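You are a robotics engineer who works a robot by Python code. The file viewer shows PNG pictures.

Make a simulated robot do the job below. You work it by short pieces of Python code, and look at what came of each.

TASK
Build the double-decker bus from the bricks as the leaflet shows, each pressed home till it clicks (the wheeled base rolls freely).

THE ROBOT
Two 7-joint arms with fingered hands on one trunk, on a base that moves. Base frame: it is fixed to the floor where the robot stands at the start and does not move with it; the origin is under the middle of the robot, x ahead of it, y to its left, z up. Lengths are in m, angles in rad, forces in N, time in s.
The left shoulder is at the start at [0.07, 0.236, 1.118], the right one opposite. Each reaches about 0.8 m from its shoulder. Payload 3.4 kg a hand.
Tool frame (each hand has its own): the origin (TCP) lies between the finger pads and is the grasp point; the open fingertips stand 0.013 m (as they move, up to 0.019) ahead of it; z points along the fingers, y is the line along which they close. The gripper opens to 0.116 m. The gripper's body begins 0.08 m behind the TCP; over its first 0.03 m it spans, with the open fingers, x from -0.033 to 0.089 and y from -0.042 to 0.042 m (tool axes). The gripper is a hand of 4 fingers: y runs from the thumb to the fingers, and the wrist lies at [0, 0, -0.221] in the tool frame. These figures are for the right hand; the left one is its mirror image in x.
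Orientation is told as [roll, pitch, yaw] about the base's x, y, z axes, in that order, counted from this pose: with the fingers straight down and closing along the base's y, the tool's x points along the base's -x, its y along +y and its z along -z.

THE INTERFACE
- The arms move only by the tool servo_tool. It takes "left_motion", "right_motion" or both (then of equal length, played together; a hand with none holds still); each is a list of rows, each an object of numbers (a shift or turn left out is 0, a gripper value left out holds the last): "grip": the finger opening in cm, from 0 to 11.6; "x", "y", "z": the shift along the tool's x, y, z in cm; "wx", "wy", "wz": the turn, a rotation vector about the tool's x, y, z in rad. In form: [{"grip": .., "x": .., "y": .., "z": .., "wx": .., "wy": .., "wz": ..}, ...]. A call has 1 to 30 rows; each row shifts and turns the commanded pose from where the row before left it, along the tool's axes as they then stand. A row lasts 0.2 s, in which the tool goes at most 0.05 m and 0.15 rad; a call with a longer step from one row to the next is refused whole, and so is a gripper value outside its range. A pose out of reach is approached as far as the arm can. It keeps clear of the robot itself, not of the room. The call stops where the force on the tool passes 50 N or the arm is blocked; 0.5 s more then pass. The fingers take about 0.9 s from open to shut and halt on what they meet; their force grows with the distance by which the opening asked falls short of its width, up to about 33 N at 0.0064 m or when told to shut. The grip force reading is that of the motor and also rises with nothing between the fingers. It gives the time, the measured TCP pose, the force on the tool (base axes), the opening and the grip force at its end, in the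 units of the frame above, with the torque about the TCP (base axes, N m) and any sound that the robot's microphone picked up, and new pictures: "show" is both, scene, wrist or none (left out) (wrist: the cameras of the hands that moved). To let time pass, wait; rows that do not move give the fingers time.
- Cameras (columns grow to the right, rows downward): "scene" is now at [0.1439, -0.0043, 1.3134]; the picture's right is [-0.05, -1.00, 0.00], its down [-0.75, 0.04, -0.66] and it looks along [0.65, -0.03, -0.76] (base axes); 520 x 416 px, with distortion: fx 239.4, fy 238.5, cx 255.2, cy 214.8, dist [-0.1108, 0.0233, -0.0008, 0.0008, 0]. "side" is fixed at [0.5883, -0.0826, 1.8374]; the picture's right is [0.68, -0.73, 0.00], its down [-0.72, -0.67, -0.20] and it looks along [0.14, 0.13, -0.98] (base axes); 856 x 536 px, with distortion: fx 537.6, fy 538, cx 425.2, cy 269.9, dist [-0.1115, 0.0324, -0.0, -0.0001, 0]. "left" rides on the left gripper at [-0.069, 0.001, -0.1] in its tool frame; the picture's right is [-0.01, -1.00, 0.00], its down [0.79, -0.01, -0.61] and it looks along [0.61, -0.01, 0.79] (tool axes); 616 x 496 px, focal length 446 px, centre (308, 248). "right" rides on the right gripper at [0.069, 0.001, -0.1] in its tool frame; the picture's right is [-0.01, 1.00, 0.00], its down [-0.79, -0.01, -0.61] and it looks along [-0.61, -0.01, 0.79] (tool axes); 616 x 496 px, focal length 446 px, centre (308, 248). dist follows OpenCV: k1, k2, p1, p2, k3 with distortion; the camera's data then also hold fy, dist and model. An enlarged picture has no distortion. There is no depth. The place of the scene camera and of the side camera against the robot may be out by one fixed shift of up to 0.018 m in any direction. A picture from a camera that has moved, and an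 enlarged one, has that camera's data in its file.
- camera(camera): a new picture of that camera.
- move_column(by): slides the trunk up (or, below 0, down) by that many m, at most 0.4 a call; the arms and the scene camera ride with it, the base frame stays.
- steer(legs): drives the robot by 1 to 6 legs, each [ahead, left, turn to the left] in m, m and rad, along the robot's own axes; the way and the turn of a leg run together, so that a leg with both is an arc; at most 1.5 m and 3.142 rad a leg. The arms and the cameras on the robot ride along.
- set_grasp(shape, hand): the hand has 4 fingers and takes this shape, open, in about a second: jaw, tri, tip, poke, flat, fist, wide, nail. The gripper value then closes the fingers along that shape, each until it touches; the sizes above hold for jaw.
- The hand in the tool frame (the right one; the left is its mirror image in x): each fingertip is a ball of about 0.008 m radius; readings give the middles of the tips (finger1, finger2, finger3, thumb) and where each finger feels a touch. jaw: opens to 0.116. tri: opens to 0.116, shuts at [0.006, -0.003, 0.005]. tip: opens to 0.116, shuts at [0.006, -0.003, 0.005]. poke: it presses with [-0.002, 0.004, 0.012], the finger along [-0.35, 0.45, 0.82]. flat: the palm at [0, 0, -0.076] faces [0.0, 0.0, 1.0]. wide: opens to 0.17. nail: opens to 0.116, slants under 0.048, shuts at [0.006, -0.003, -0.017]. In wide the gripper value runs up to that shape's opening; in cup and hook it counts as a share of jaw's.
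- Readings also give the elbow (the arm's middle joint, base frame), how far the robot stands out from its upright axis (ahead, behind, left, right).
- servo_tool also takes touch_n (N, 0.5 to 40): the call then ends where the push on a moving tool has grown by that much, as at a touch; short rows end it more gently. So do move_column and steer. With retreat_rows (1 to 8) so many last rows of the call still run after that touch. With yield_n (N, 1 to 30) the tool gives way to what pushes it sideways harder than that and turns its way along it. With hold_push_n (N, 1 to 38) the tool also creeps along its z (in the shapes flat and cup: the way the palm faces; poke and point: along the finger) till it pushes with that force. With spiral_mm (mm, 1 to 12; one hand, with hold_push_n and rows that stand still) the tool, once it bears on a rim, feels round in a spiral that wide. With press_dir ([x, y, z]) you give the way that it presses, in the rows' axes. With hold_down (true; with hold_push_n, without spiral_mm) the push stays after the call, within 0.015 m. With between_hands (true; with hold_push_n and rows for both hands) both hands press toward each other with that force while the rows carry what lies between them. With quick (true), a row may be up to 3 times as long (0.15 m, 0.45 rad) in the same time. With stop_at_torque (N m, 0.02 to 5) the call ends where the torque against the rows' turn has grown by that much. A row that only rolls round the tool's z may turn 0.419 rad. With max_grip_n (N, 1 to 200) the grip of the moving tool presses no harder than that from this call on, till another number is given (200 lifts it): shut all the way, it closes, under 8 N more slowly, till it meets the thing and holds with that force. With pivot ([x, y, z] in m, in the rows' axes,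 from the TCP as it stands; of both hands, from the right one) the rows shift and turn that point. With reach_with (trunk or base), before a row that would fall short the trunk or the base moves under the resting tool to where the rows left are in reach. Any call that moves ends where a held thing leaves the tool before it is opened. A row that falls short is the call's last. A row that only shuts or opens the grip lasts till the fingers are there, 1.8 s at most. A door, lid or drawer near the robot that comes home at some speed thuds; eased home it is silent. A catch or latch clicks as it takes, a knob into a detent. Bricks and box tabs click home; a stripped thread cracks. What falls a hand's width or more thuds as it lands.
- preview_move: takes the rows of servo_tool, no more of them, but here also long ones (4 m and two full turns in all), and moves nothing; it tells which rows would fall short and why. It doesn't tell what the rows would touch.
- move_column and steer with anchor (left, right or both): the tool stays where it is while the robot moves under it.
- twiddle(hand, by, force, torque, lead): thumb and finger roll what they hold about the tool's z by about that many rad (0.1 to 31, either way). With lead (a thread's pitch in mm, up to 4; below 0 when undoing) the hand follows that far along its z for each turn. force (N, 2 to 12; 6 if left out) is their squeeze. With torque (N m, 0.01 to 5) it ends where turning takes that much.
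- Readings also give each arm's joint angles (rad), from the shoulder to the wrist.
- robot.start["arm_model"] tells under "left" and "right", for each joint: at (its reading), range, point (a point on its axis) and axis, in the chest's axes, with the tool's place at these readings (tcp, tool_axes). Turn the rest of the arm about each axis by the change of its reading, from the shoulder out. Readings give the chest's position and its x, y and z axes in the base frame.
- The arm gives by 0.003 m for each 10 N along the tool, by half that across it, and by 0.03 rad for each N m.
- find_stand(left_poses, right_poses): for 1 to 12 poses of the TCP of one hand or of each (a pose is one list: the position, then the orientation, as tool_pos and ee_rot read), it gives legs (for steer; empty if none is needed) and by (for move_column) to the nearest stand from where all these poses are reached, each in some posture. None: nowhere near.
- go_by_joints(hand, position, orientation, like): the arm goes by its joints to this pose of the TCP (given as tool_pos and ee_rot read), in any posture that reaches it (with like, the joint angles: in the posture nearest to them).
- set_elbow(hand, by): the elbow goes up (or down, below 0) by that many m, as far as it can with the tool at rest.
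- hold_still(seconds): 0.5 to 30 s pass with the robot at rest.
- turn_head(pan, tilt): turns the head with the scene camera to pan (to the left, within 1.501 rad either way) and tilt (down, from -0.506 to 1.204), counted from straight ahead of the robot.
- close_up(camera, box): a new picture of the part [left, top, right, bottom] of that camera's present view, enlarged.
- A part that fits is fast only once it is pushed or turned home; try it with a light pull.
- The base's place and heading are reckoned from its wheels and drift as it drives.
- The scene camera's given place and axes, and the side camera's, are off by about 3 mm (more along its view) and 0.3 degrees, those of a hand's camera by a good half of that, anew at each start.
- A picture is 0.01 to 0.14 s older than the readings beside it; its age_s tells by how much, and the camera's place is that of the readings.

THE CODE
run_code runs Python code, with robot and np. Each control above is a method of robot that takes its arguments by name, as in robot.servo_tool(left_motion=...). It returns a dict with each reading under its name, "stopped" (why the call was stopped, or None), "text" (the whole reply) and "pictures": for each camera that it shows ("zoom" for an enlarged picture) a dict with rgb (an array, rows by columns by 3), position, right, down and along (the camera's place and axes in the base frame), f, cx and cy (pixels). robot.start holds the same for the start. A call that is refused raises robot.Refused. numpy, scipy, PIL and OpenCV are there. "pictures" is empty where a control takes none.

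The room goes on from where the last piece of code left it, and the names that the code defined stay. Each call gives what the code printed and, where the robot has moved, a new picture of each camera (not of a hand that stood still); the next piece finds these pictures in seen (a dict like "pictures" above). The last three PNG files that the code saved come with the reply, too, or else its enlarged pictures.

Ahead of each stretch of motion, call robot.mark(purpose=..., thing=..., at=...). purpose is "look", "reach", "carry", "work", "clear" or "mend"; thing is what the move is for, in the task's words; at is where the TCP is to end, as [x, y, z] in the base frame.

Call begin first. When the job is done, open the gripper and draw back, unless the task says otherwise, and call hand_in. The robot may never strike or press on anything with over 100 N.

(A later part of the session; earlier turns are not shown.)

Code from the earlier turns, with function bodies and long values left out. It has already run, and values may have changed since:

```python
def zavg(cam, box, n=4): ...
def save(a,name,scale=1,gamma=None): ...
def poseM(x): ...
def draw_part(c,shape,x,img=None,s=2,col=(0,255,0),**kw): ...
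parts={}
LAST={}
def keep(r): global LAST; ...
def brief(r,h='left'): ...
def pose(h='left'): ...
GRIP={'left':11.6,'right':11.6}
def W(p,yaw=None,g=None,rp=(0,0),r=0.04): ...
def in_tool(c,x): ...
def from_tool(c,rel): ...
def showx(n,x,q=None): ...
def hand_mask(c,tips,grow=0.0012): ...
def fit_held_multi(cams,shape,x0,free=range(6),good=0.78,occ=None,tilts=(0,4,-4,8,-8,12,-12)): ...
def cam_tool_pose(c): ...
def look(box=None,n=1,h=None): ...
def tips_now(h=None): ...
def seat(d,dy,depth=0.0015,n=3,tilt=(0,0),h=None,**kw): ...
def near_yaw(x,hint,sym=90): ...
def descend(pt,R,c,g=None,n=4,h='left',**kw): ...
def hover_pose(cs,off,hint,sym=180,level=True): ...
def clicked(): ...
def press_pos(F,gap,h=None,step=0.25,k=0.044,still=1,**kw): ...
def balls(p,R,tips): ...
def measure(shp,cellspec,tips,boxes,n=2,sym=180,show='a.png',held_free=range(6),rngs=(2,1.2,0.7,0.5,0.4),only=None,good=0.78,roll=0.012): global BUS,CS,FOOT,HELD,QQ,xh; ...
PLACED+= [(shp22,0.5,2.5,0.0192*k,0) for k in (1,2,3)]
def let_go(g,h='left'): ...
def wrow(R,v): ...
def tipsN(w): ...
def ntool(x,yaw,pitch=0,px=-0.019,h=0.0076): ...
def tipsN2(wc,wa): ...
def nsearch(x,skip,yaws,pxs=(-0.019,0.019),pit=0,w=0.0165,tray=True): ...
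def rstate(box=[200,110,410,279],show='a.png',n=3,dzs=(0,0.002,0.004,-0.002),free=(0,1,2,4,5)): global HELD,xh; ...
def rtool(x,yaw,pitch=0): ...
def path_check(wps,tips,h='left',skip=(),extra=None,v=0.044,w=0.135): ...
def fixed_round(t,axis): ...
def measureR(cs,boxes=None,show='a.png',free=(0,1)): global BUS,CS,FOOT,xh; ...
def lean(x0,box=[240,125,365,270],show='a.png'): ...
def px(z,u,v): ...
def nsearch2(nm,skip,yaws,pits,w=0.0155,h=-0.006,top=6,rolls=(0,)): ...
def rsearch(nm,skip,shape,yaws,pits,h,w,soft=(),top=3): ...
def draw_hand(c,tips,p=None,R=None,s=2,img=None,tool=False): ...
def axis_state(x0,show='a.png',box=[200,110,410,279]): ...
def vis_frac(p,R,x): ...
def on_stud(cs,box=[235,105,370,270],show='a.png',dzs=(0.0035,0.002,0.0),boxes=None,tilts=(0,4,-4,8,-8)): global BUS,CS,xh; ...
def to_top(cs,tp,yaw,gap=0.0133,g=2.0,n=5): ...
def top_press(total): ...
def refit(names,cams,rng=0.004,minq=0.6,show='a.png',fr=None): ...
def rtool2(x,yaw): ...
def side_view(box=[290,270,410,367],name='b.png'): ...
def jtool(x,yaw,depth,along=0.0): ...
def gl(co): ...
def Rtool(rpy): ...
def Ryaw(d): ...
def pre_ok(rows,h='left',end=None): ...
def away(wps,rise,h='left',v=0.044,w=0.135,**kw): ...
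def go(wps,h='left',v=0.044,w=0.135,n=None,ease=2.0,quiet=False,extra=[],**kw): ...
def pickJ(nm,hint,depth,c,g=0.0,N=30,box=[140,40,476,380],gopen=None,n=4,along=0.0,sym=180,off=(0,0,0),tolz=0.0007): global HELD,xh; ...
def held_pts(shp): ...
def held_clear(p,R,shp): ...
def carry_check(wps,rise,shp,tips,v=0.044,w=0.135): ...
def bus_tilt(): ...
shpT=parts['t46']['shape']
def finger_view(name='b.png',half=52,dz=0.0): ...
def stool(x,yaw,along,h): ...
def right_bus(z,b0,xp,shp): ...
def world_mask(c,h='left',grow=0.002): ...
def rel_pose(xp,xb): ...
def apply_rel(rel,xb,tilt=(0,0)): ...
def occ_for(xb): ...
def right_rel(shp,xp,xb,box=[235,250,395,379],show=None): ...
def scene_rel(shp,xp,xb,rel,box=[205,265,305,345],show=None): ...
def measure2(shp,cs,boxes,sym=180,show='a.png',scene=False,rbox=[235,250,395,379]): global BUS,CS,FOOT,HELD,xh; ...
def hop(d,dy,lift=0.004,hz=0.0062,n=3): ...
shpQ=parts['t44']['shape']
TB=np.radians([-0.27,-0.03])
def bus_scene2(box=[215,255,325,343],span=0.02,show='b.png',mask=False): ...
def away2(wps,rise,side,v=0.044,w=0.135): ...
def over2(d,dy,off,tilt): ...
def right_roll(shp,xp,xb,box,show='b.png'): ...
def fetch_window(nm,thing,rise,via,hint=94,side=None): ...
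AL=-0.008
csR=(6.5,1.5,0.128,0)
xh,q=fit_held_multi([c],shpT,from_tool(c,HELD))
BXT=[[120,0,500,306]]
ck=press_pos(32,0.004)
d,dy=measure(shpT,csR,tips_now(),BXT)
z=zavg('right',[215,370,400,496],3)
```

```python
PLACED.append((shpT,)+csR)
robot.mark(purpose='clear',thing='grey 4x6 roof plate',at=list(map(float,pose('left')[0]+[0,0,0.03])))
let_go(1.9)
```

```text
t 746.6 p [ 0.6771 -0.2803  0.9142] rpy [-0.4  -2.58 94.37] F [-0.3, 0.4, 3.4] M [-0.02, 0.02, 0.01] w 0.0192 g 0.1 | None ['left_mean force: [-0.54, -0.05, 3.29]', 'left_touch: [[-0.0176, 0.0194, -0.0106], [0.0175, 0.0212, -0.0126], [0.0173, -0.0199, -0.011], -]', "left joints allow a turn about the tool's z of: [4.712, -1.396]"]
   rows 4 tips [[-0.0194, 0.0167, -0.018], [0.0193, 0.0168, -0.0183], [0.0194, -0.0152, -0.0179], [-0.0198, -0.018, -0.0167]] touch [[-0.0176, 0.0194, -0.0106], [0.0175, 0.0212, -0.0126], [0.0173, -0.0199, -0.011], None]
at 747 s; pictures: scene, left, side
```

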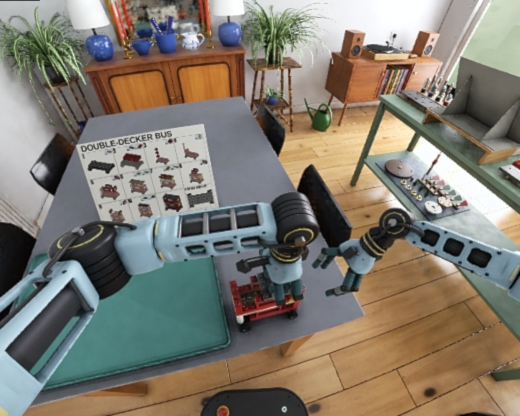

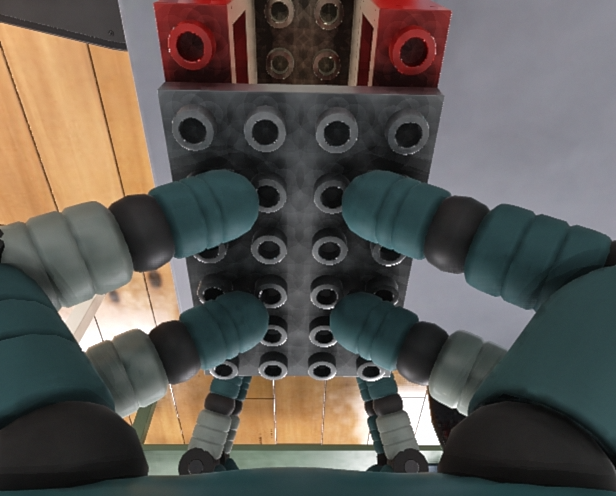

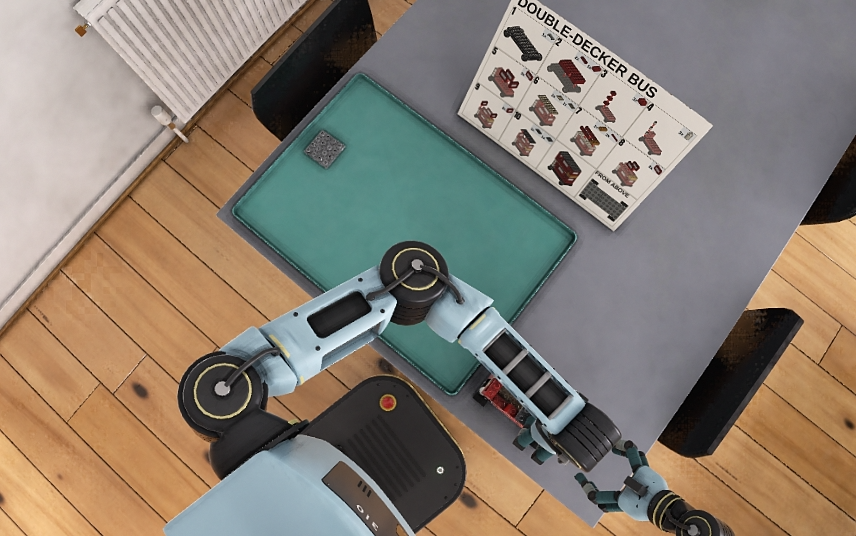

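```python
x=parts['g44']['x']; yw=near_yaw(x,94,90); print(poseM(x)[0][:,0].round(3),yw)
pg,Rg=stool(x,yw,AL,-0.0057); print(pg)
robot.mark(purpose='reach',thing='grey 4x4 roof plate',at=list(map(float,pg)))
wps=[W([0.685,-0.13,0.955],yaw=94.5,g=2.3,r=0.05),W(pg+[0,-0.03,0.055],yaw=yw,g=2.3,r=0.03),W(pg+[0,0,0.020],yaw=yw,g=2.3)]
carry_check(wps,0.022,None,tips_now())
away(wps,0.022); print(tips_now())
cz=look([120,0,500,330],3); cz['mask']=hand_mask(cz,tips_now()); refit(['g44'],[cz],fr=(0,1,2,3),show='b.png')
x=parts['g44']['x']; pg,Rg=stool(x,near_yaw(x,94,90),AL,-0.0040); pc,Rc=cam_tool_pose(cz); print('to go',((pg-pc)*1000).round(2))
xs=bus_scene2(span=0.008,show='a.png',box=[215,240,335,336])
```

```text
[ 0.102 -0.995  0.   ] 95.8601549042163
[0.79318669 0.40638111 0.765     ]
rows 19 part [] hand [(19.0, 'g44', 18), (24.0, 'bus22', 0), (40.7, 'bus20', 2)]
t 752.4 p [0.7955 0.4063 0.7796] rpy [-6.000e-02  1.100e-01  9.574e+01] F [-0.1, 0.2, -0.1] M [-0.02, 0.0, -0.01] w 0.0224 g 0.1 | None ["left joints allow a turn about the tool's z of: [2.793, -3.142]"]
   err mm [ 2.31 -0.08 -5.4 ] rows 23
[[-0.0193, 0.0188, -0.0173], [0.0191, 0.0191, -0.0166], [0.0192, -0.0186, -0.0171], [-0.0193, -0.0198, -0.0179]]
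g44 [795.56 397.1  770.29] yaw -84.01 tilt 0.00 0.00 {'n': 674, 'inl': 0.95, 'med': 0.05, 'sd': [0.03, 0.07, 0.1, 0.06]}
    moved [ 1.6 -1.3 -0.4]
to go [ -1.36   2.19 -12.52]
bus scene [ 675.09 -257.78  788.5 ] yaw -86.69 tilt 0.00 0.00 {'n': 2434, 'inl': 0.43, 'med': 0.223, 'sd': [0.02, 0.02, 0.02]}
bus scene [ 675.62 -263.07  788.5 ] yaw -86.61 tilt 0.00 0.00 {'n': 1955, 'inl': 0.31, 'med': 0.256, 'sd': [0.02, 0.03, 0.03]}
bus scene [ 675.91 -266.33  788.5 ] yaw -86.61 tilt 0.00 0.00 {'n': 1739, 'inl': 0.26, 'med': 0.29, 'sd': [0.02, 0.03, 0.03]}
at 752 s; pictures: scene, left, side, b.png, a.png
```

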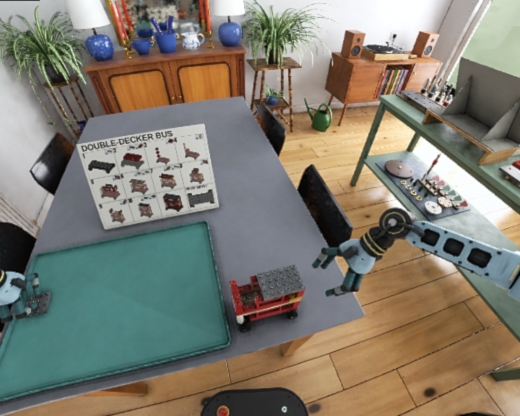

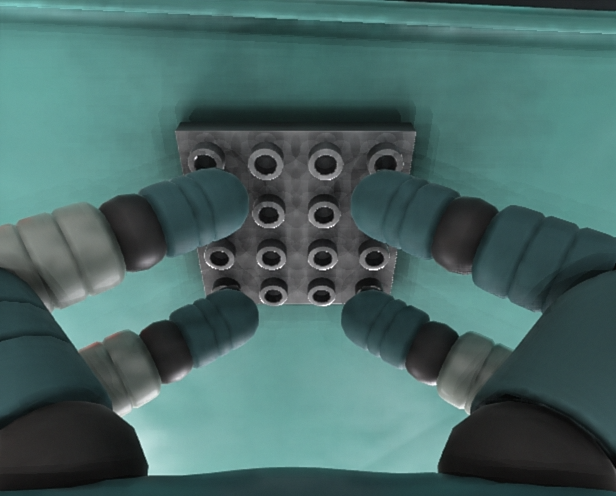

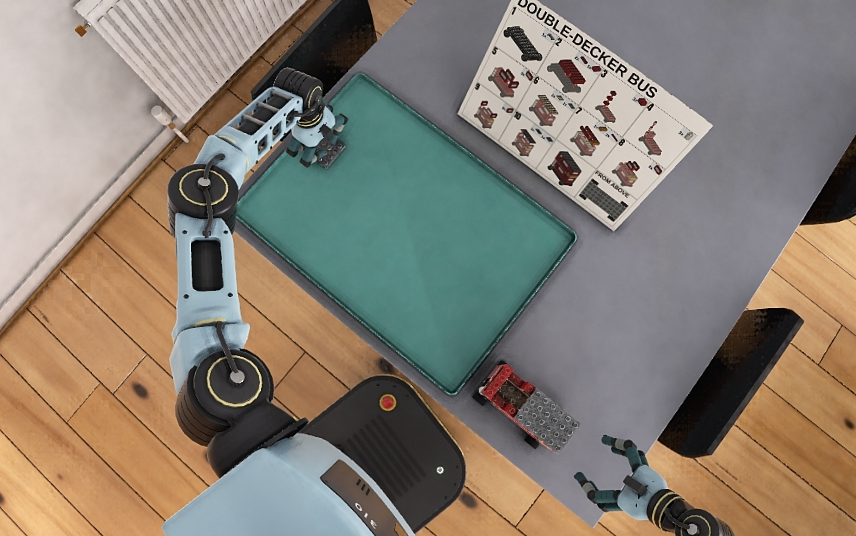

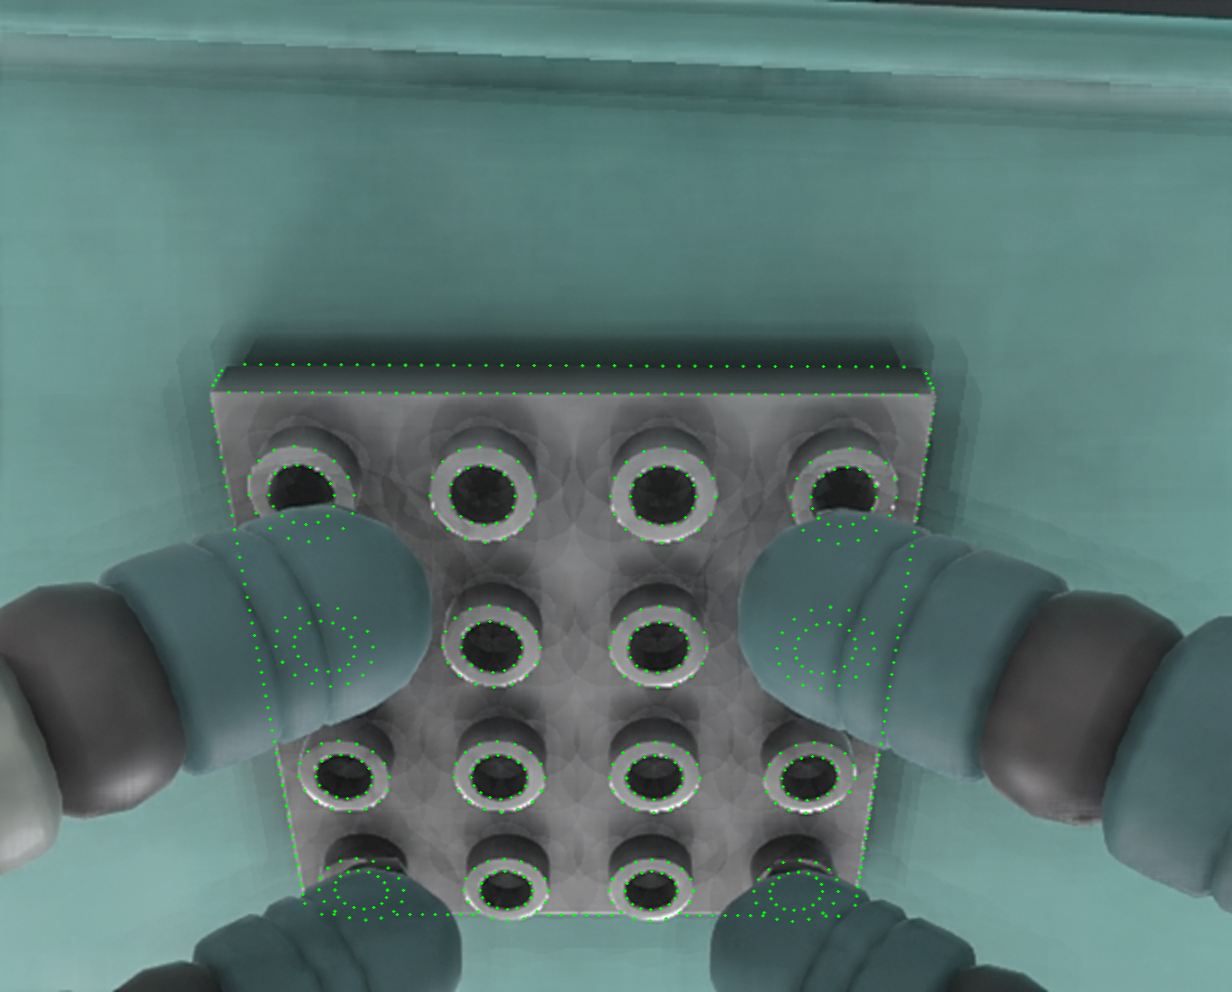

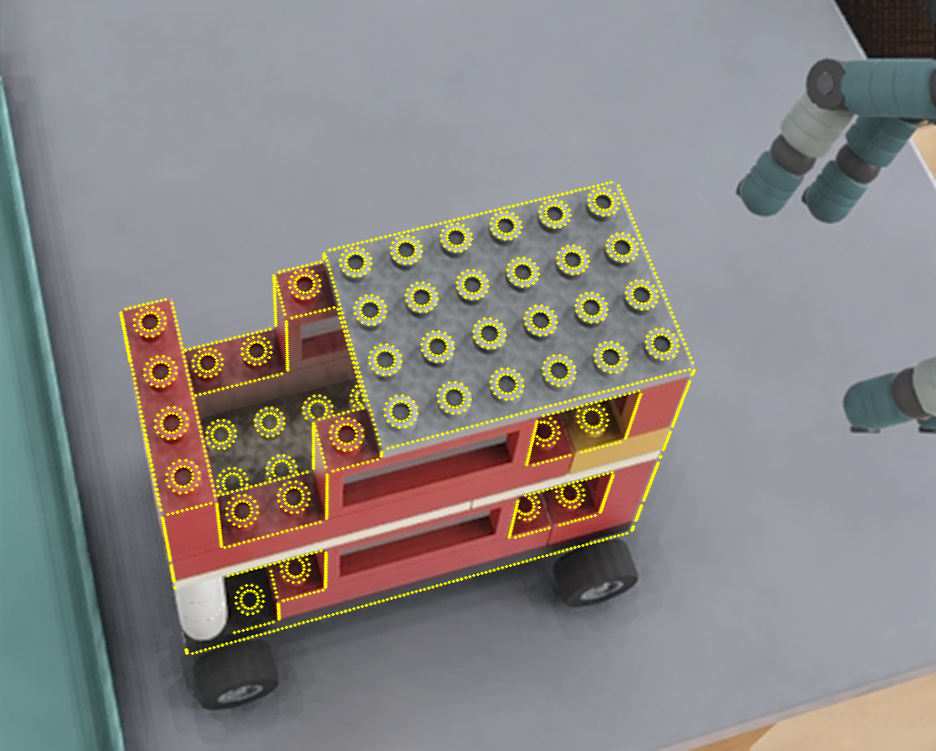

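```python
BUS=np.array([0.6748,-0.2557,0.7910,np.radians(-86.6),0,0])
descend(pg+Rg@[0,-0.0003,0],Rg,cz,g=2.0,n=3); print(tips_now())
c=look([120,0,500,330],2); c['mask']=hand_mask(c,tips_now()); refit(['g44'],[c],fr=(0,1,2,3),show='b.png')
print('plate in tool',(in_tool(c,parts['g44']['x'])[0]*1000).round(2))
```

```text
move [ -1.1   2.2 -12.5] [ 0.1  -0.06  0.33]
t 753.3 p [0.7926 0.4081 0.7675] rpy [6.000e-02 2.300e-01 9.574e+01] F [-0.5, -0.1, -0.9] M [0.0, -0.05, -0.01] w 0.0195 g 0.1 | None ["left joints allow a turn about the tool's z of: [2.618, -3.142]"]
[[-0.0188, 0.0179, -0.018], [0.0193, 0.0184, -0.0168], [0.0191, -0.0183, -0.0163], [-0.0192, -0.0193, -0.0167]]
g44 [795.07 398.24 770.46] yaw -84.08 tilt 0.00 0.00 {'n': 504, 'inl': 0.94, 'med': 0.061, 'sd': [0.04, 0.09, 0.13, 0.09]}
    moved [-0.5  1.1  0.2]
plate in tool [ 8.19 -0.87 -2.82]
at 753 s; pictures: scene, left, side, b.png
```

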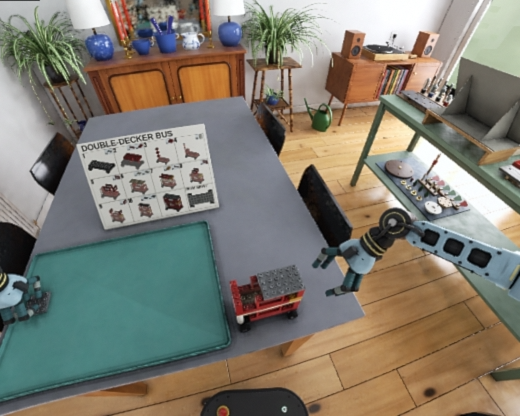

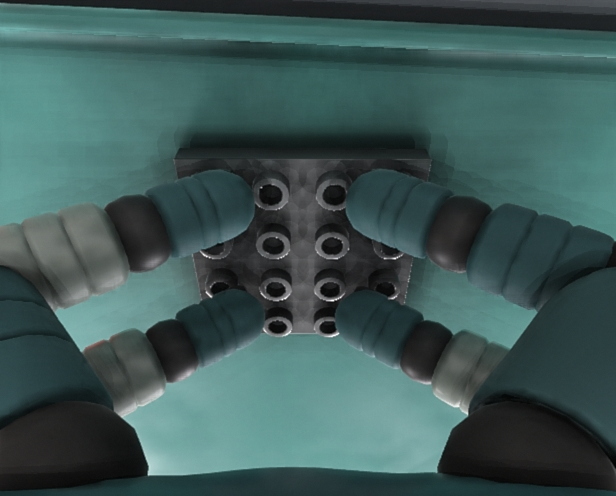

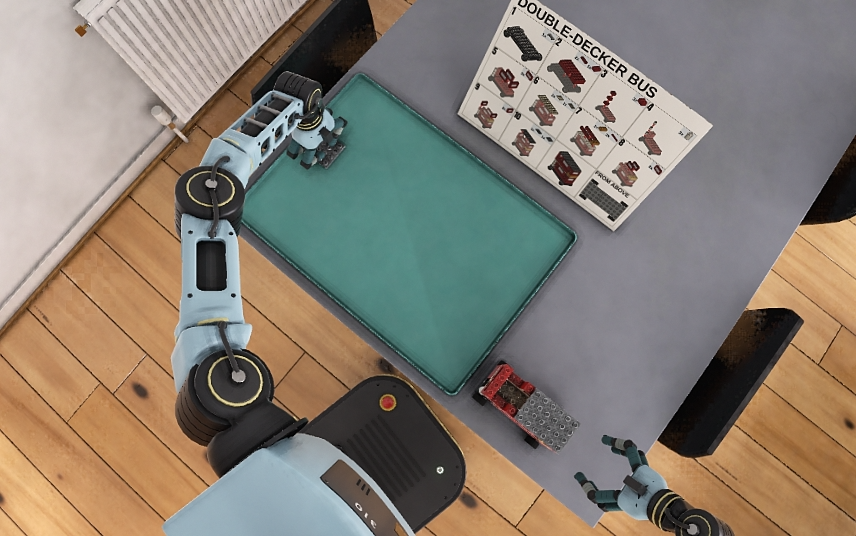

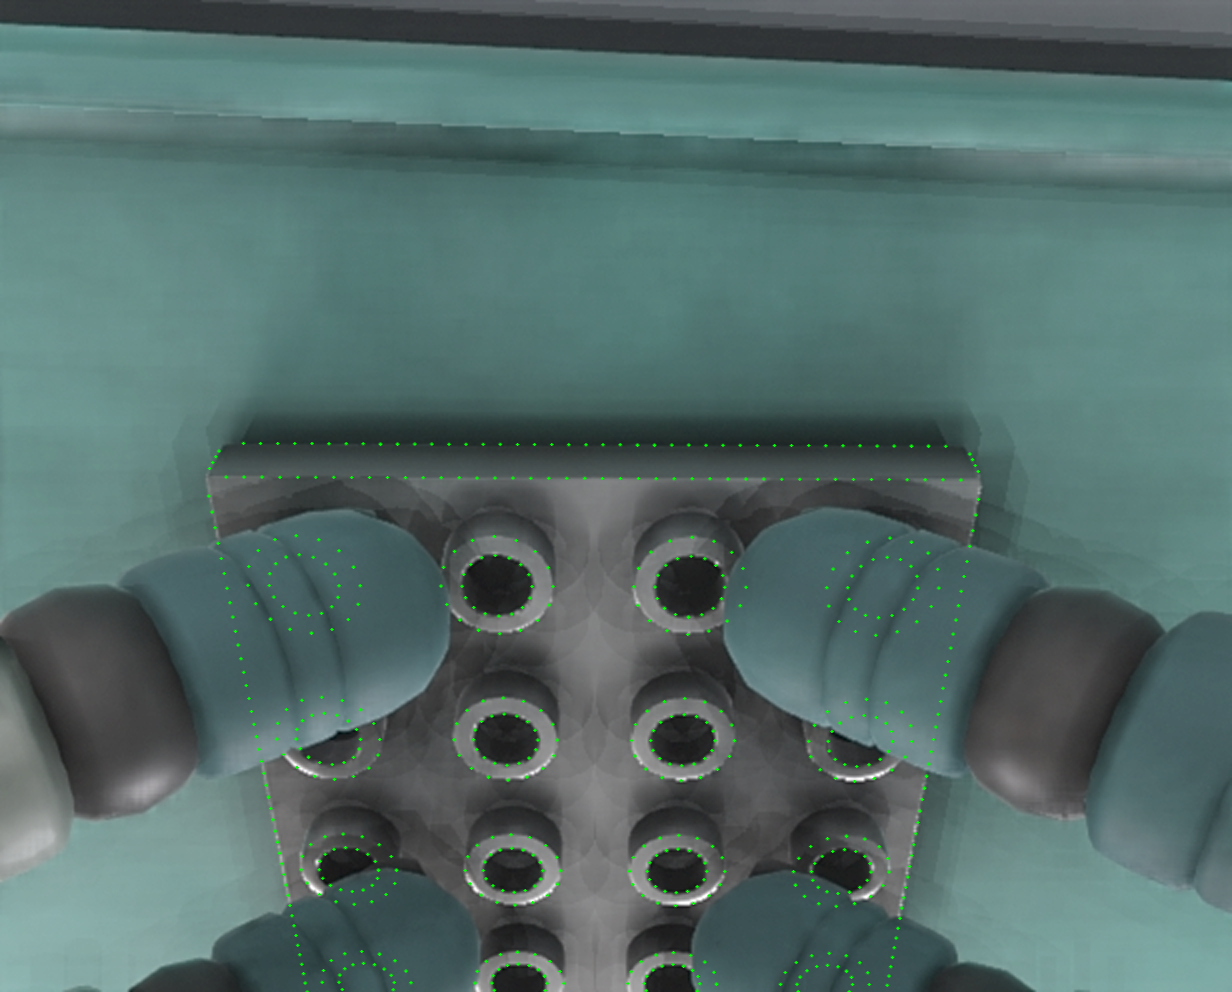

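```python
r=keep(robot.servo_tool(left_motion=[dict(z=0.19,y=-0.06),dict(z=0.18),dict(z=0.0),dict(z=0.0),dict(grip=0.0),dict(z=0.0),dict(z=0.0)],max_grip_n=8,hold_push_n=4)); GRIP['left']=0.0; brief(r); print(tips_now())
c=look([120,40,500,346],2); c['mask']=hand_mask(c,tips_now())
xh,q=fit_held_multi([c],shpQ,parts['g44']['x']); showx('held',xh,q); HELD=in_tool(c,xh); print('in hand',(HELD[0]*1000).round(2),HELD[1][:,2].round(3))
save(draw_part(c,shpQ,xh,s=1.5),'a.png')
```

```text
t 755.1 p [0.7942 0.4066 0.7646] rpy [-6.000e-02  2.900e-01  9.609e+01] F [-0.9, -0.6, 2.0] M [-0.01, 0.0, 0.01] w 0.0147 g 7.8 | None ['left_mean force: [0.17, 0.59, 4.9]', 'left_touch: [[-0.0159, 0.0135, -0.0089], [0.0167, 0.0135, -0.0105], [0.0159, -0.0122, -0.0095], [-0.0158, -0.0115, -0.0106]]', "left joints allow a turn about the tool's z of: [2.618, -3.142]"]
[[-0.019, 0.0154, -0.0179], [0.0188, 0.0146, -0.0175], [0.0193, -0.0149, -0.0183], [-0.0191, -0.0151, -0.0178]]
held [796.07 397.94 770.89] yaw -83.78 tilt -0.29 -0.01 {'n': 448, 'inl': 0.93, 'med': 0.051, 'sd': [0.04, 0.13, 0.15, 0.12, 0.22, 0.23]}
in hand [ 7.95  0.19 -6.03] [-0.002  0.001 -1.   ]
at 755 s; pictures: scene, left, side, a.png
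```

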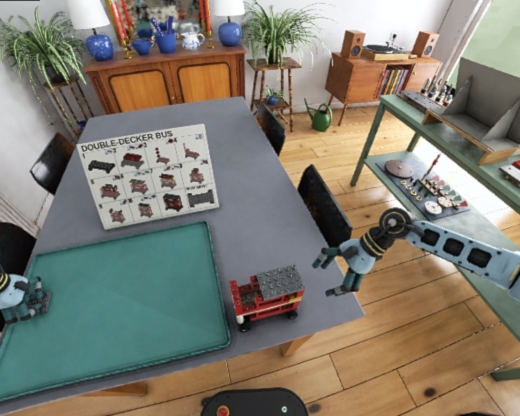

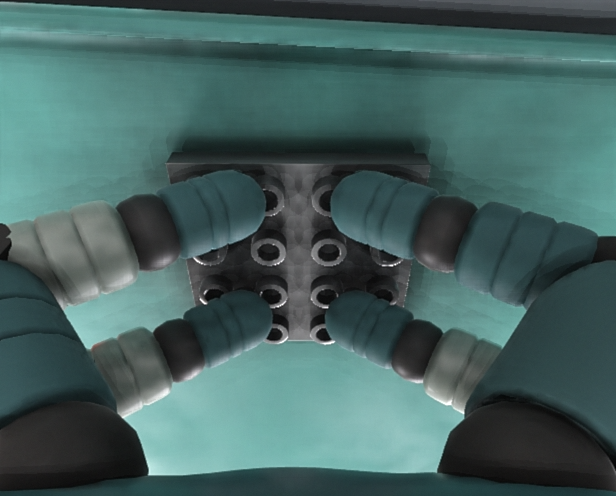

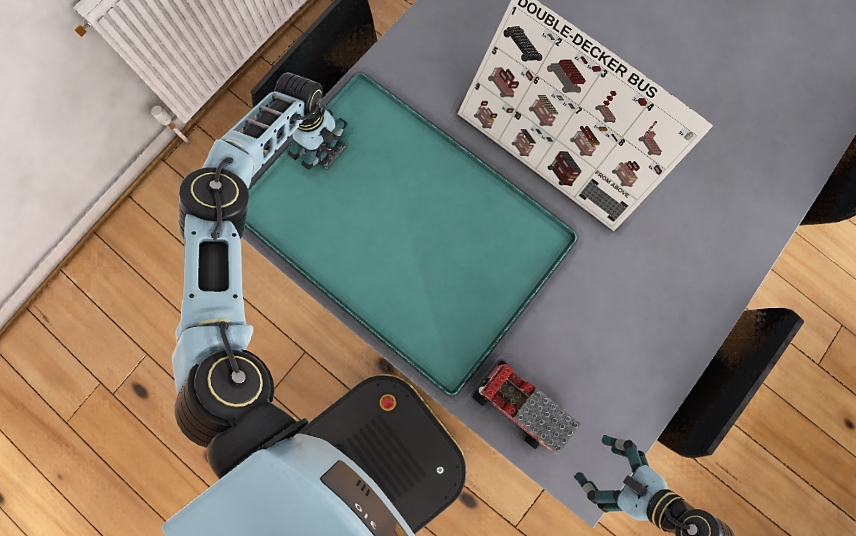

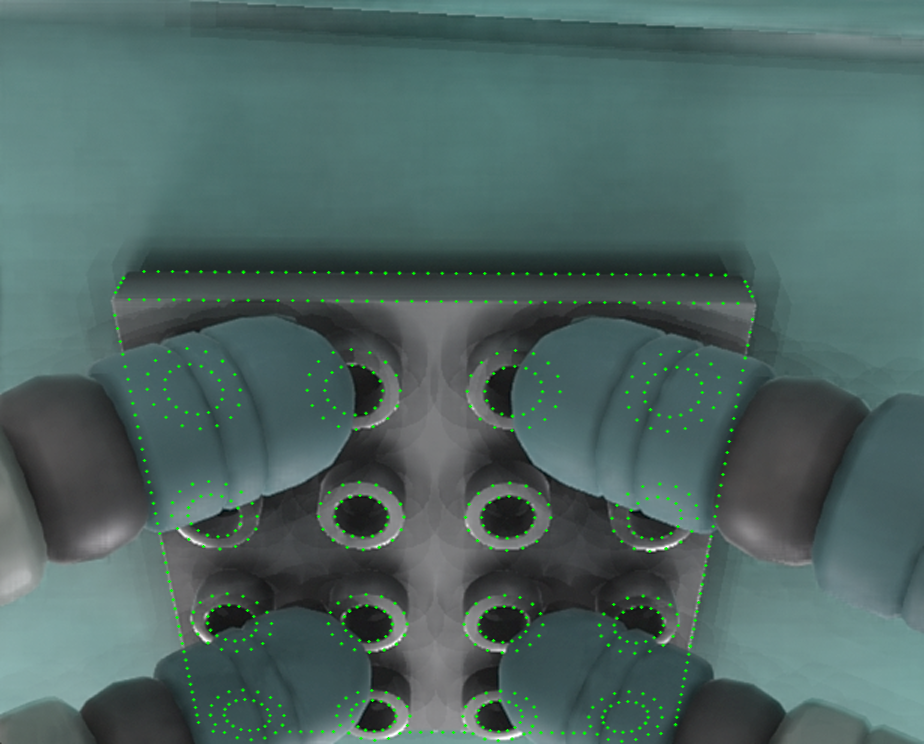

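```python
parts.pop('g44'); csQ2=(1.5,1.5,0.128,0)
pt,e=hover_pose(csQ2,(-0.002,0,0.012),94,sym=90); print(pt,e)
robot.mark(purpose='carry',thing='grey 4x4 roof plate',at=list(map(float,pt)))
away([W([0.725,0.06,0.800],yaw=94.2)],0.014,v=0.028)
c=look([120,40,500,346],2); c['mask']=hand_mask(c,tips_now())
xh,q=fit_held_multi([c],shpQ,from_tool(c,HELD)); showx('held',xh,q); HELD=in_tool(c,xh); print('in hand',(HELD[0]*1000).round(2),HELD[1][:,2].round(3),tips_now())
pt,e=hover_pose(csQ2,(-0.002,0,0.012),94,sym=90); print(pt,e)
wps=[W([0.682,-0.105,0.941],yaw=e[2],rp=(e[0],e[1]),r=0.05),W(pt+[0,0.015,0.005],yaw=e[2],rp=(e[0],e[1]),r=0.015),W(pt,yaw=e[2],rp=(e[0],e[1]))]
carry_check(wps,0.0,shpQ,tips_now(),v=0.024)
```

```text
[ 0.67156735 -0.19782526  0.92498046] [ 3.01078516e-02 -9.75926324e-02  9.32316458e+01]
t 760.0 p [0.7248 0.0601 0.7983] rpy [-0.11  0.   94.19] F [-0.4, 0.5, 0.1] M [0.0, 0.01, -0.01] w 0.0138 g 8.2 | None ['left_touch: [[-0.0158, 0.0137, -0.0094], [0.0163, 0.0133, -0.009], [0.016, -0.0122, -0.0085], [-0.0166, -0.0125, -0.009]]', "left joints allow a turn about the tool's z of: [4.189, -1.92]"]
   err mm [-0.2  0.1 -1.7] rows 19
held [725.62  51.17 803.56] yaw -85.55 tilt -0.60 0.99 {'n': 439, 'inl': 0.95, 'med': 0.044, 'sd': [0.04, 0.11, 0.14, 0.13, 0.19, 0.26]}
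in hand [ 8.08  0.12 -5.32] [-0.009 -0.021 -1.   ] [[-0.0196, 0.0146, -0.0176], [0.0188, 0.0146, -0.0175], [0.0184, -0.0155, -0.0172], [-0.0193, -0.0151, -0.0168]]
[ 0.67161215 -0.19766394  0.92575661] [-1.18412989 -0.49847275 93.18760357]
rows 16 part [(5.6, 'bus22', 15), (9.7, 'bus18', 14), (11.6, 'bus20', 14), (118.7, 'bus16', 5)] hand [(18.7, 'bus20', 15), (191.0, 'bus16', 1)]
at 760 s; pictures: scene, left, side, 2257_zoom.png, 2258_zoom.png
```

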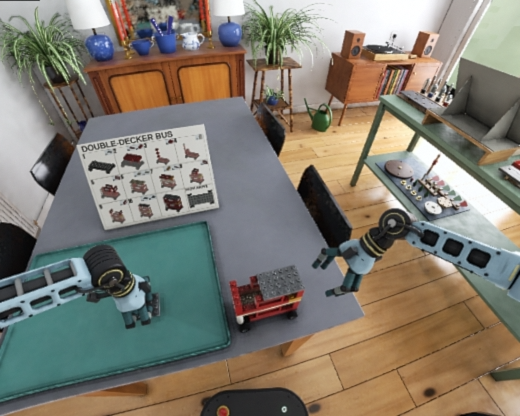

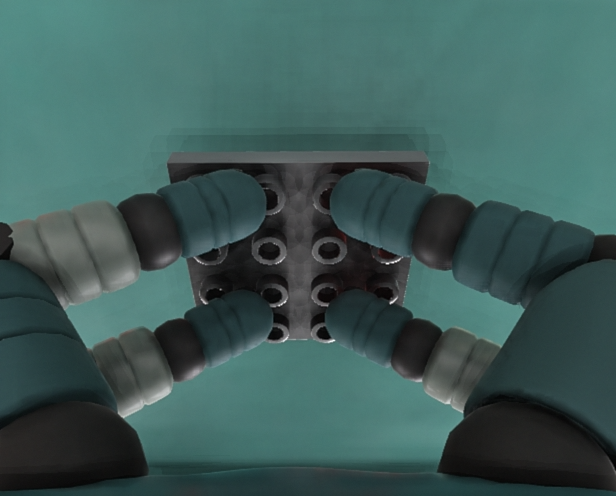

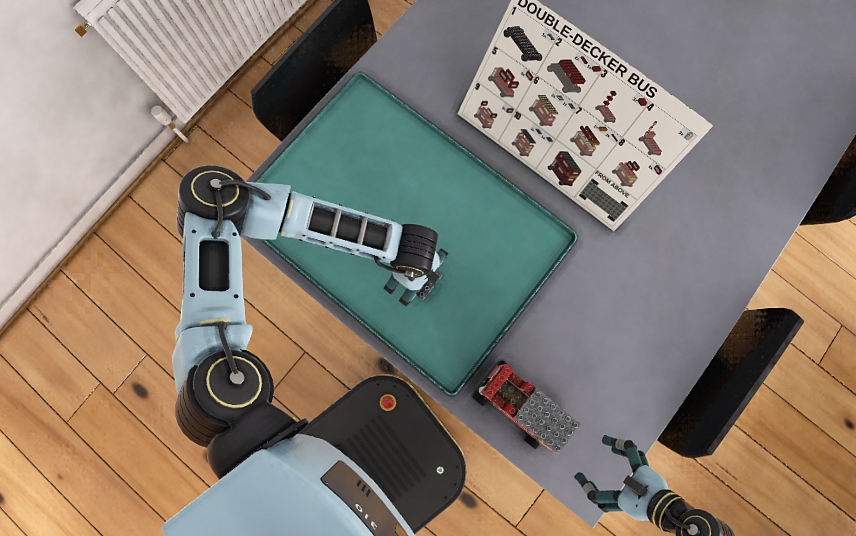

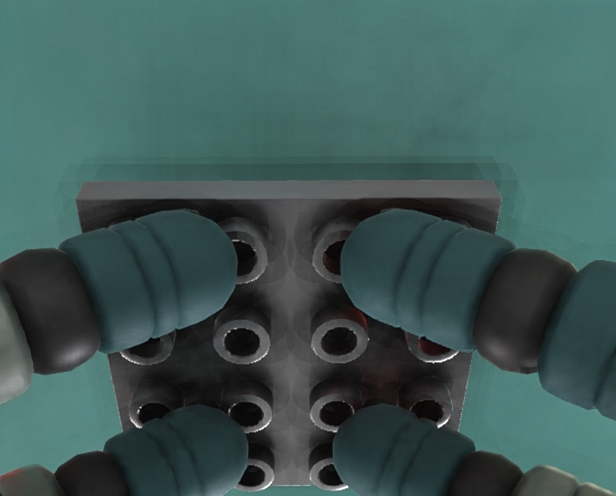

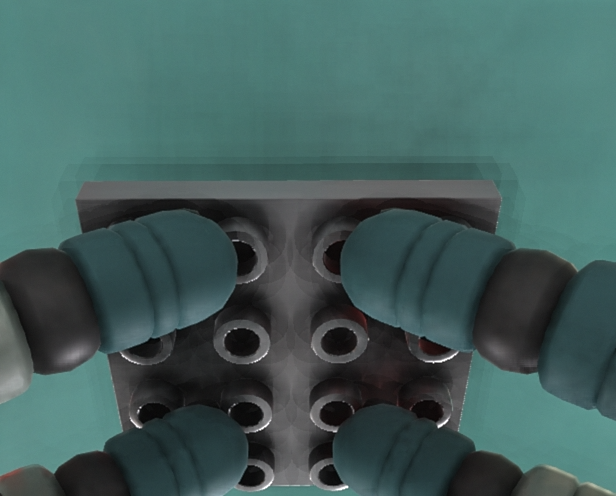

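```python
try: go(wps,v=0.026,ease=3.0)
except Exception as ex: print(ex)
print(tips_now())
```

```text
t 763.9 p [ 0.671  -0.1976  0.9252] rpy [-1.32 -0.57 93.11] F [0.3, 0.8, 0.1] M [-0.01, 0.03, -0.01] w 0.0133 g 7.5 | None ['left_touch: [[-0.016, 0.0132, -0.0096], [0.0162, 0.0126, -0.0089], [0.0164, -0.0129, -0.0089], [-0.0159, -0.0133, -0.0073]]', "left joints allow a turn about the tool's z of: [4.712, -1.396]"]
   err mm [-0.61  0.06 -0.56] rows 16
[[-0.0196, 0.0146, -0.0176], [0.0188, 0.0146, -0.0175], [0.0184, -0.0155, -0.0172], [-0.0193, -0.0151, -0.0168]]
at 764 s; pictures: scene, left, side
```

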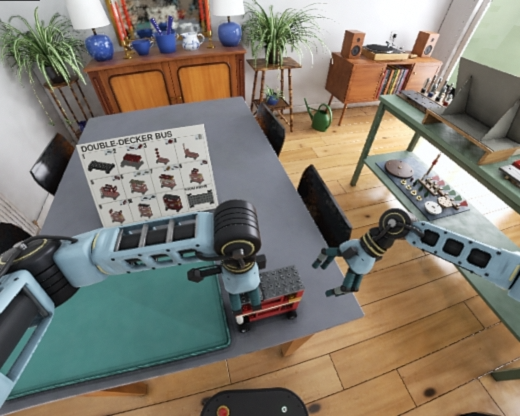

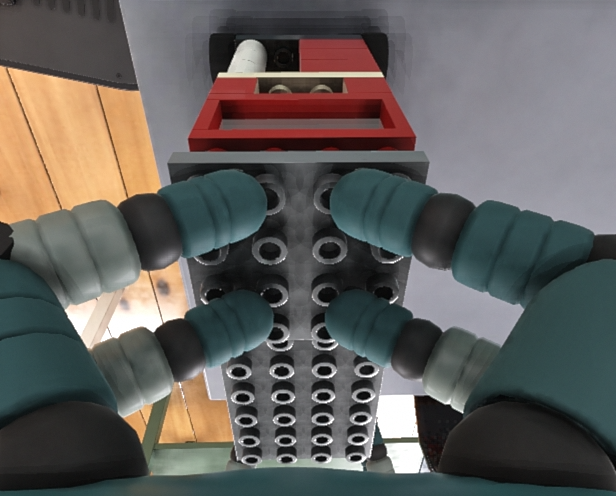

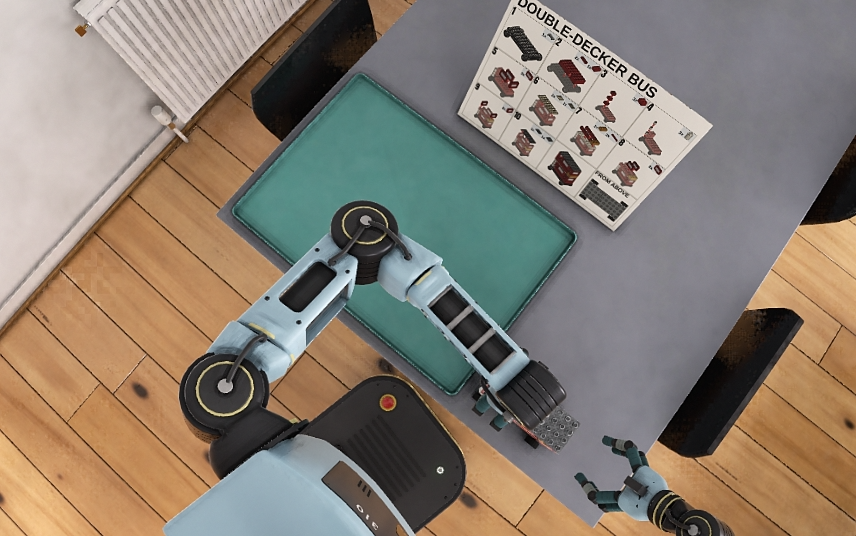

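```python
BXG=[[140,20,460,278],[160,230,460,472]]
d,dy=measure(shpQ,csQ2,tips_now(),BXG,sym=90); print('tilt',np.degrees(xh[4:6]-TB).round(2))
```

```text
held [ 670.66 -207.18  931.55] yaw -86.84 tilt 0.02 0.29 {'n': 581, 'inl': 0.96, 'med': 0.04, 'sd': [0.03, 0.09, 0.12, 0.11, 0.17, 0.2]}
bus  [ 674.4  -256.28  792.03] yaw -86.55 tilt 0.00 0.00 {'n': 1082, 'inl': 0.9, 'med': 0.064, 'sd': [0.02, 0.04, 0.04, 0.03]}
FOOT off along/across/up [-1.25 -0.81 11.52] yaw -0.29 in hand [ 8.11 -0.02 -5.26]
tilt [0.29 0.32]
at 764 s; pictures: a.png
```

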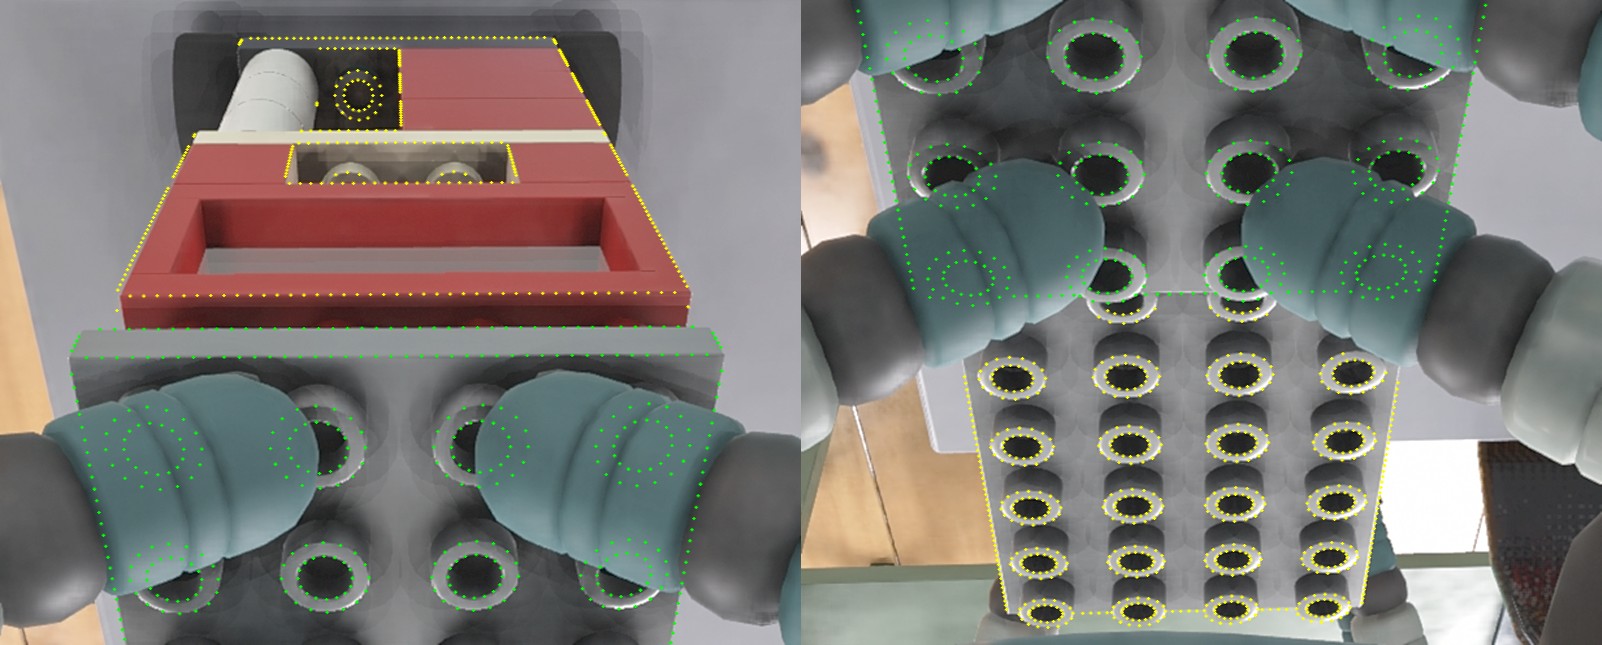

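```python
over2(d,dy,(-0.0011,0,0.0055),(-0.25,-0.3))
d,dy=measure(shpQ,csQ2,tips_now(),BXG,sym=90); print('tilt',np.degrees(xh[4:6]-TB).round(2))
if -0.0019<d[0]<-0.0001 and abs(d[1])<0.0009 and abs(dy)<0.7 and d[2]<0.0063 and abs(LAST['left_ft_force'][2])<2.2:
    robot.mark(purpose='work',thing='press the grey 4x4 roof plate home',at=list(map(float,pose('left')[0]-[0,0,d[2]])))
    seat(d,dy,depth=0.0015); print(clicked(),tips_now())
    d,dy=measure(shpQ,csQ2,tips_now(),BXG,sym=90); print('tilt',np.degrees(xh[4:6]-TB).round(2))
```

```text
t 764.8 p [ 0.6708 -0.1958  0.9197] rpy [-1.32 -0.57 93.11] F [-0.4, 1.0, -0.5] M [-0.01, -0.03, -0.03] w 0.0138 g 7.7 | None ['left_touch: [[-0.0165, 0.0127, -0.0089], [0.016, 0.0138, -0.0092], [0.0164, -0.0132, -0.0086], [-0.0156, -0.0136, -0.0089]]', "left joints allow a turn about the tool's z of: [4.712, -1.396]"]
held [ 670.97 -205.96  924.76] yaw -86.94 tilt 0.54 -0.60 {'n': 584, 'inl': 0.96, 'med': 0.037, 'sd': [0.03, 0.09, 0.12, 0.11, 0.16, 0.2]}
bus  [ 674.58 -255.24  791.57] yaw -86.56 tilt 0.00 0.00 {'n': 985, 'inl': 0.9, 'med': 0.059, 'sd': [0.02, 0.04, 0.04, 0.03]}
FOOT off along/across/up [-1.47 -0.58  5.19] yaw -0.37 in hand [ 8.09  0.03 -5.28]
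tilt [ 0.81 -0.57]
t 766.1 p [ 0.6709 -0.1994  0.9178] rpy [-1.6  -0.34 93.62] F [-1.1, 0.4, 5.2] M [-0.08, 0.06, 0.01] w 0.0144 g 7.7 | None ['left_touch: [[-0.0155, 0.0129, -0.0092], [0.0162, 0.0115, -0.0096], [0.0168, -0.0131, -0.0091], [-0.0158, -0.0126, -0.0086]]', "left joints allow a turn about the tool's z of: [4.712, -1.396]"]
False [[-0.0196, 0.0146, -0.0176], [0.0193, 0.0154, -0.017], [0.0184, -0.0155, -0.0172], [-0.0193, -0.0151, -0.0168]]
held [ 672.68 -208.11  923.4 ] yaw -86.40 tilt -0.51 0.12 {'n': 589, 'inl': 0.96, 'med': 0.035, 'sd': [0.03, 0.1, 0.12, 0.11, 0.17, 0.2]}
bus  [ 675.58 -256.87  791.75] yaw -86.55 tilt 0.00 0.00 {'n': 977, 'inl': 0.88, 'med': 0.062, 'sd': [0.02, 0.04, 0.04, 0.03]}
FOOT off along/across/up [-0.8   0.03  3.65] yaw 0.15 in hand [ 8.09 -0.16 -5.67]
tilt [-0.24  0.15]
at 766 s; pictures: scene, left, side, a.png
```

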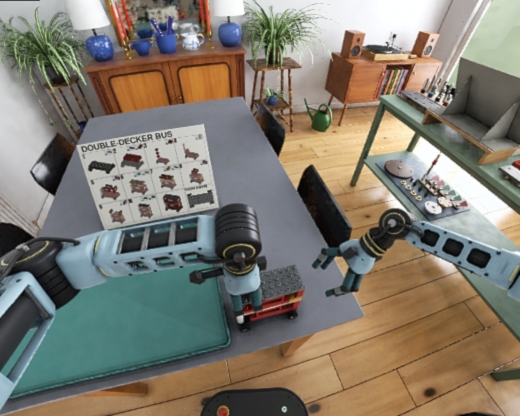

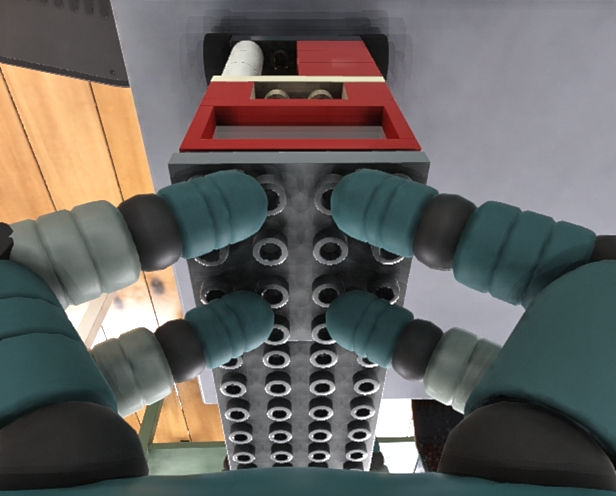

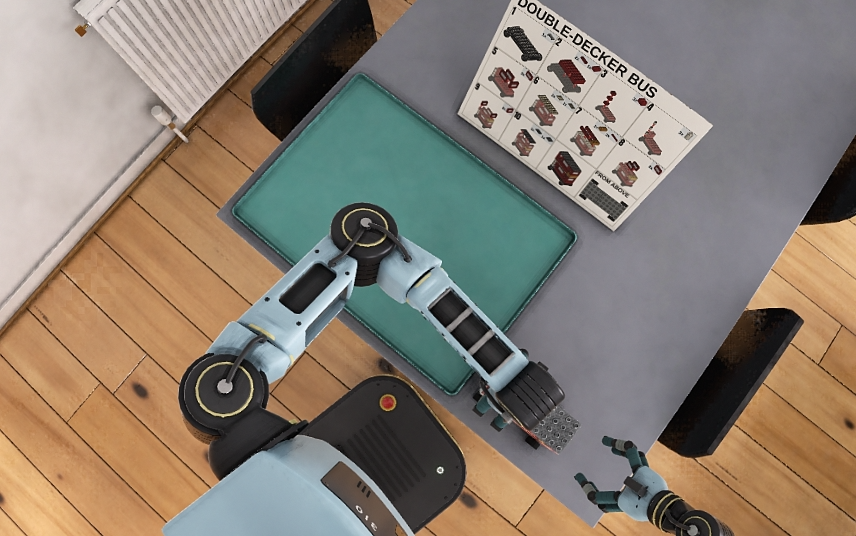

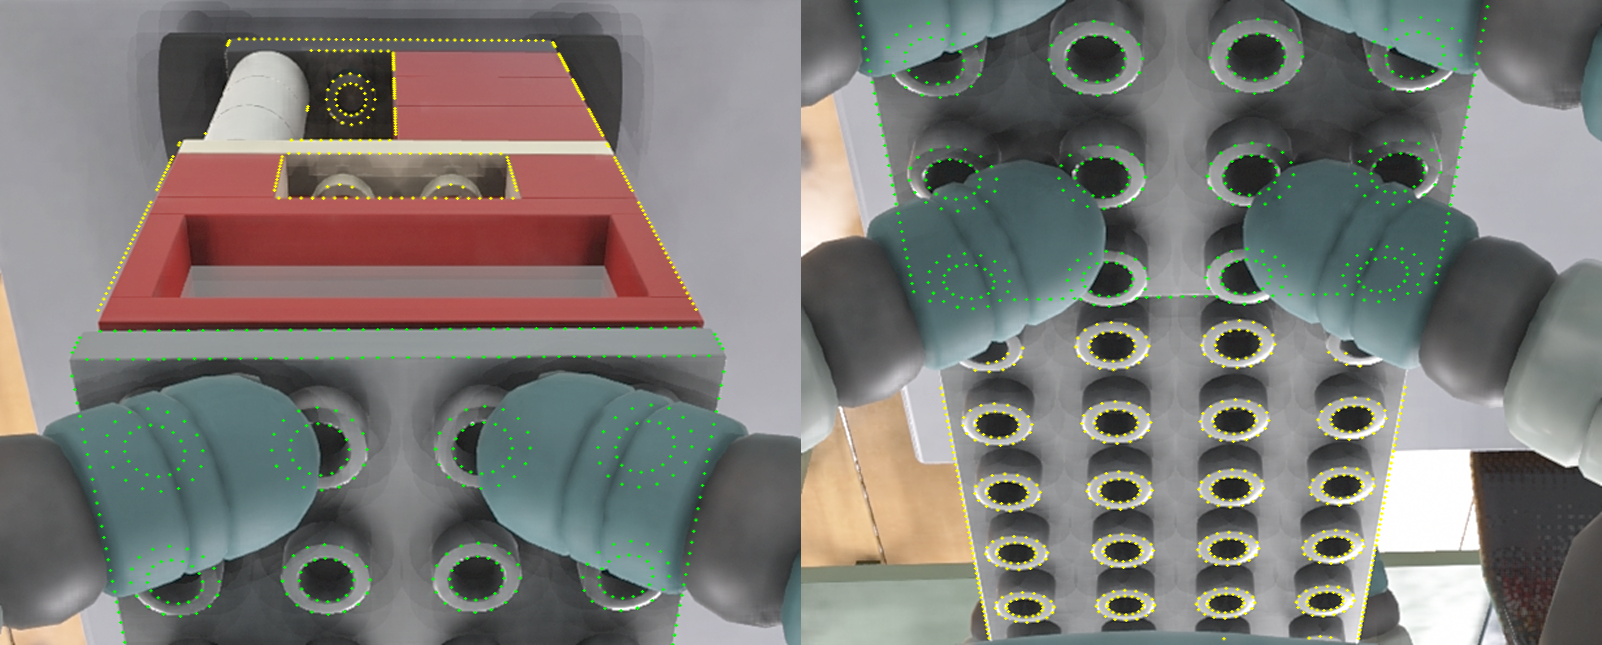

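```python
z=zavg('scene',[222,262,309,332],6); save(z['rgb'],'a.png',) 
from PIL import Image
Image.fromarray(z['rgb']).resize((1300,1040),Image.LANCZOS).save('a.png')
c=look([190,95,410,272],4); Image.fromarray(c['rgb']).resize((1232,992),Image.LANCZOS).save('b.png')
c2=look([230,290,370,403],4); Image.fromarray(c2['rgb']).resize((1232,992),Image.LANCZOS).save('c.png')
d,dy=measure(shpQ,csQ2,tips_now(),BXG,sym=90,show=None,n=4); print('tilt',np.degrees(xh[4:6]-TB).round(2))
```

```text
held [ 672.68 -208.11  923.4 ] yaw -86.40 tilt -0.51 0.11 {'n': 589, 'inl': 0.96, 'med': 0.036, 'sd': [0.03, 0.1, 0.12, 0.11, 0.17, 0.2]}
bus  [ 675.58 -256.88  791.75] yaw -86.55 tilt 0.00 0.00 {'n': 975, 'inl': 0.88, 'med': 0.062, 'sd': [0.02, 0.04, 0.04, 0.03]}
FOOT off along/across/up [-0.8   0.02  3.66] yaw 0.15 in hand [ 8.09 -0.16 -5.67]
tilt [-0.24  0.14]
at 766 s; pictures: a.png, b.png, c.png
```

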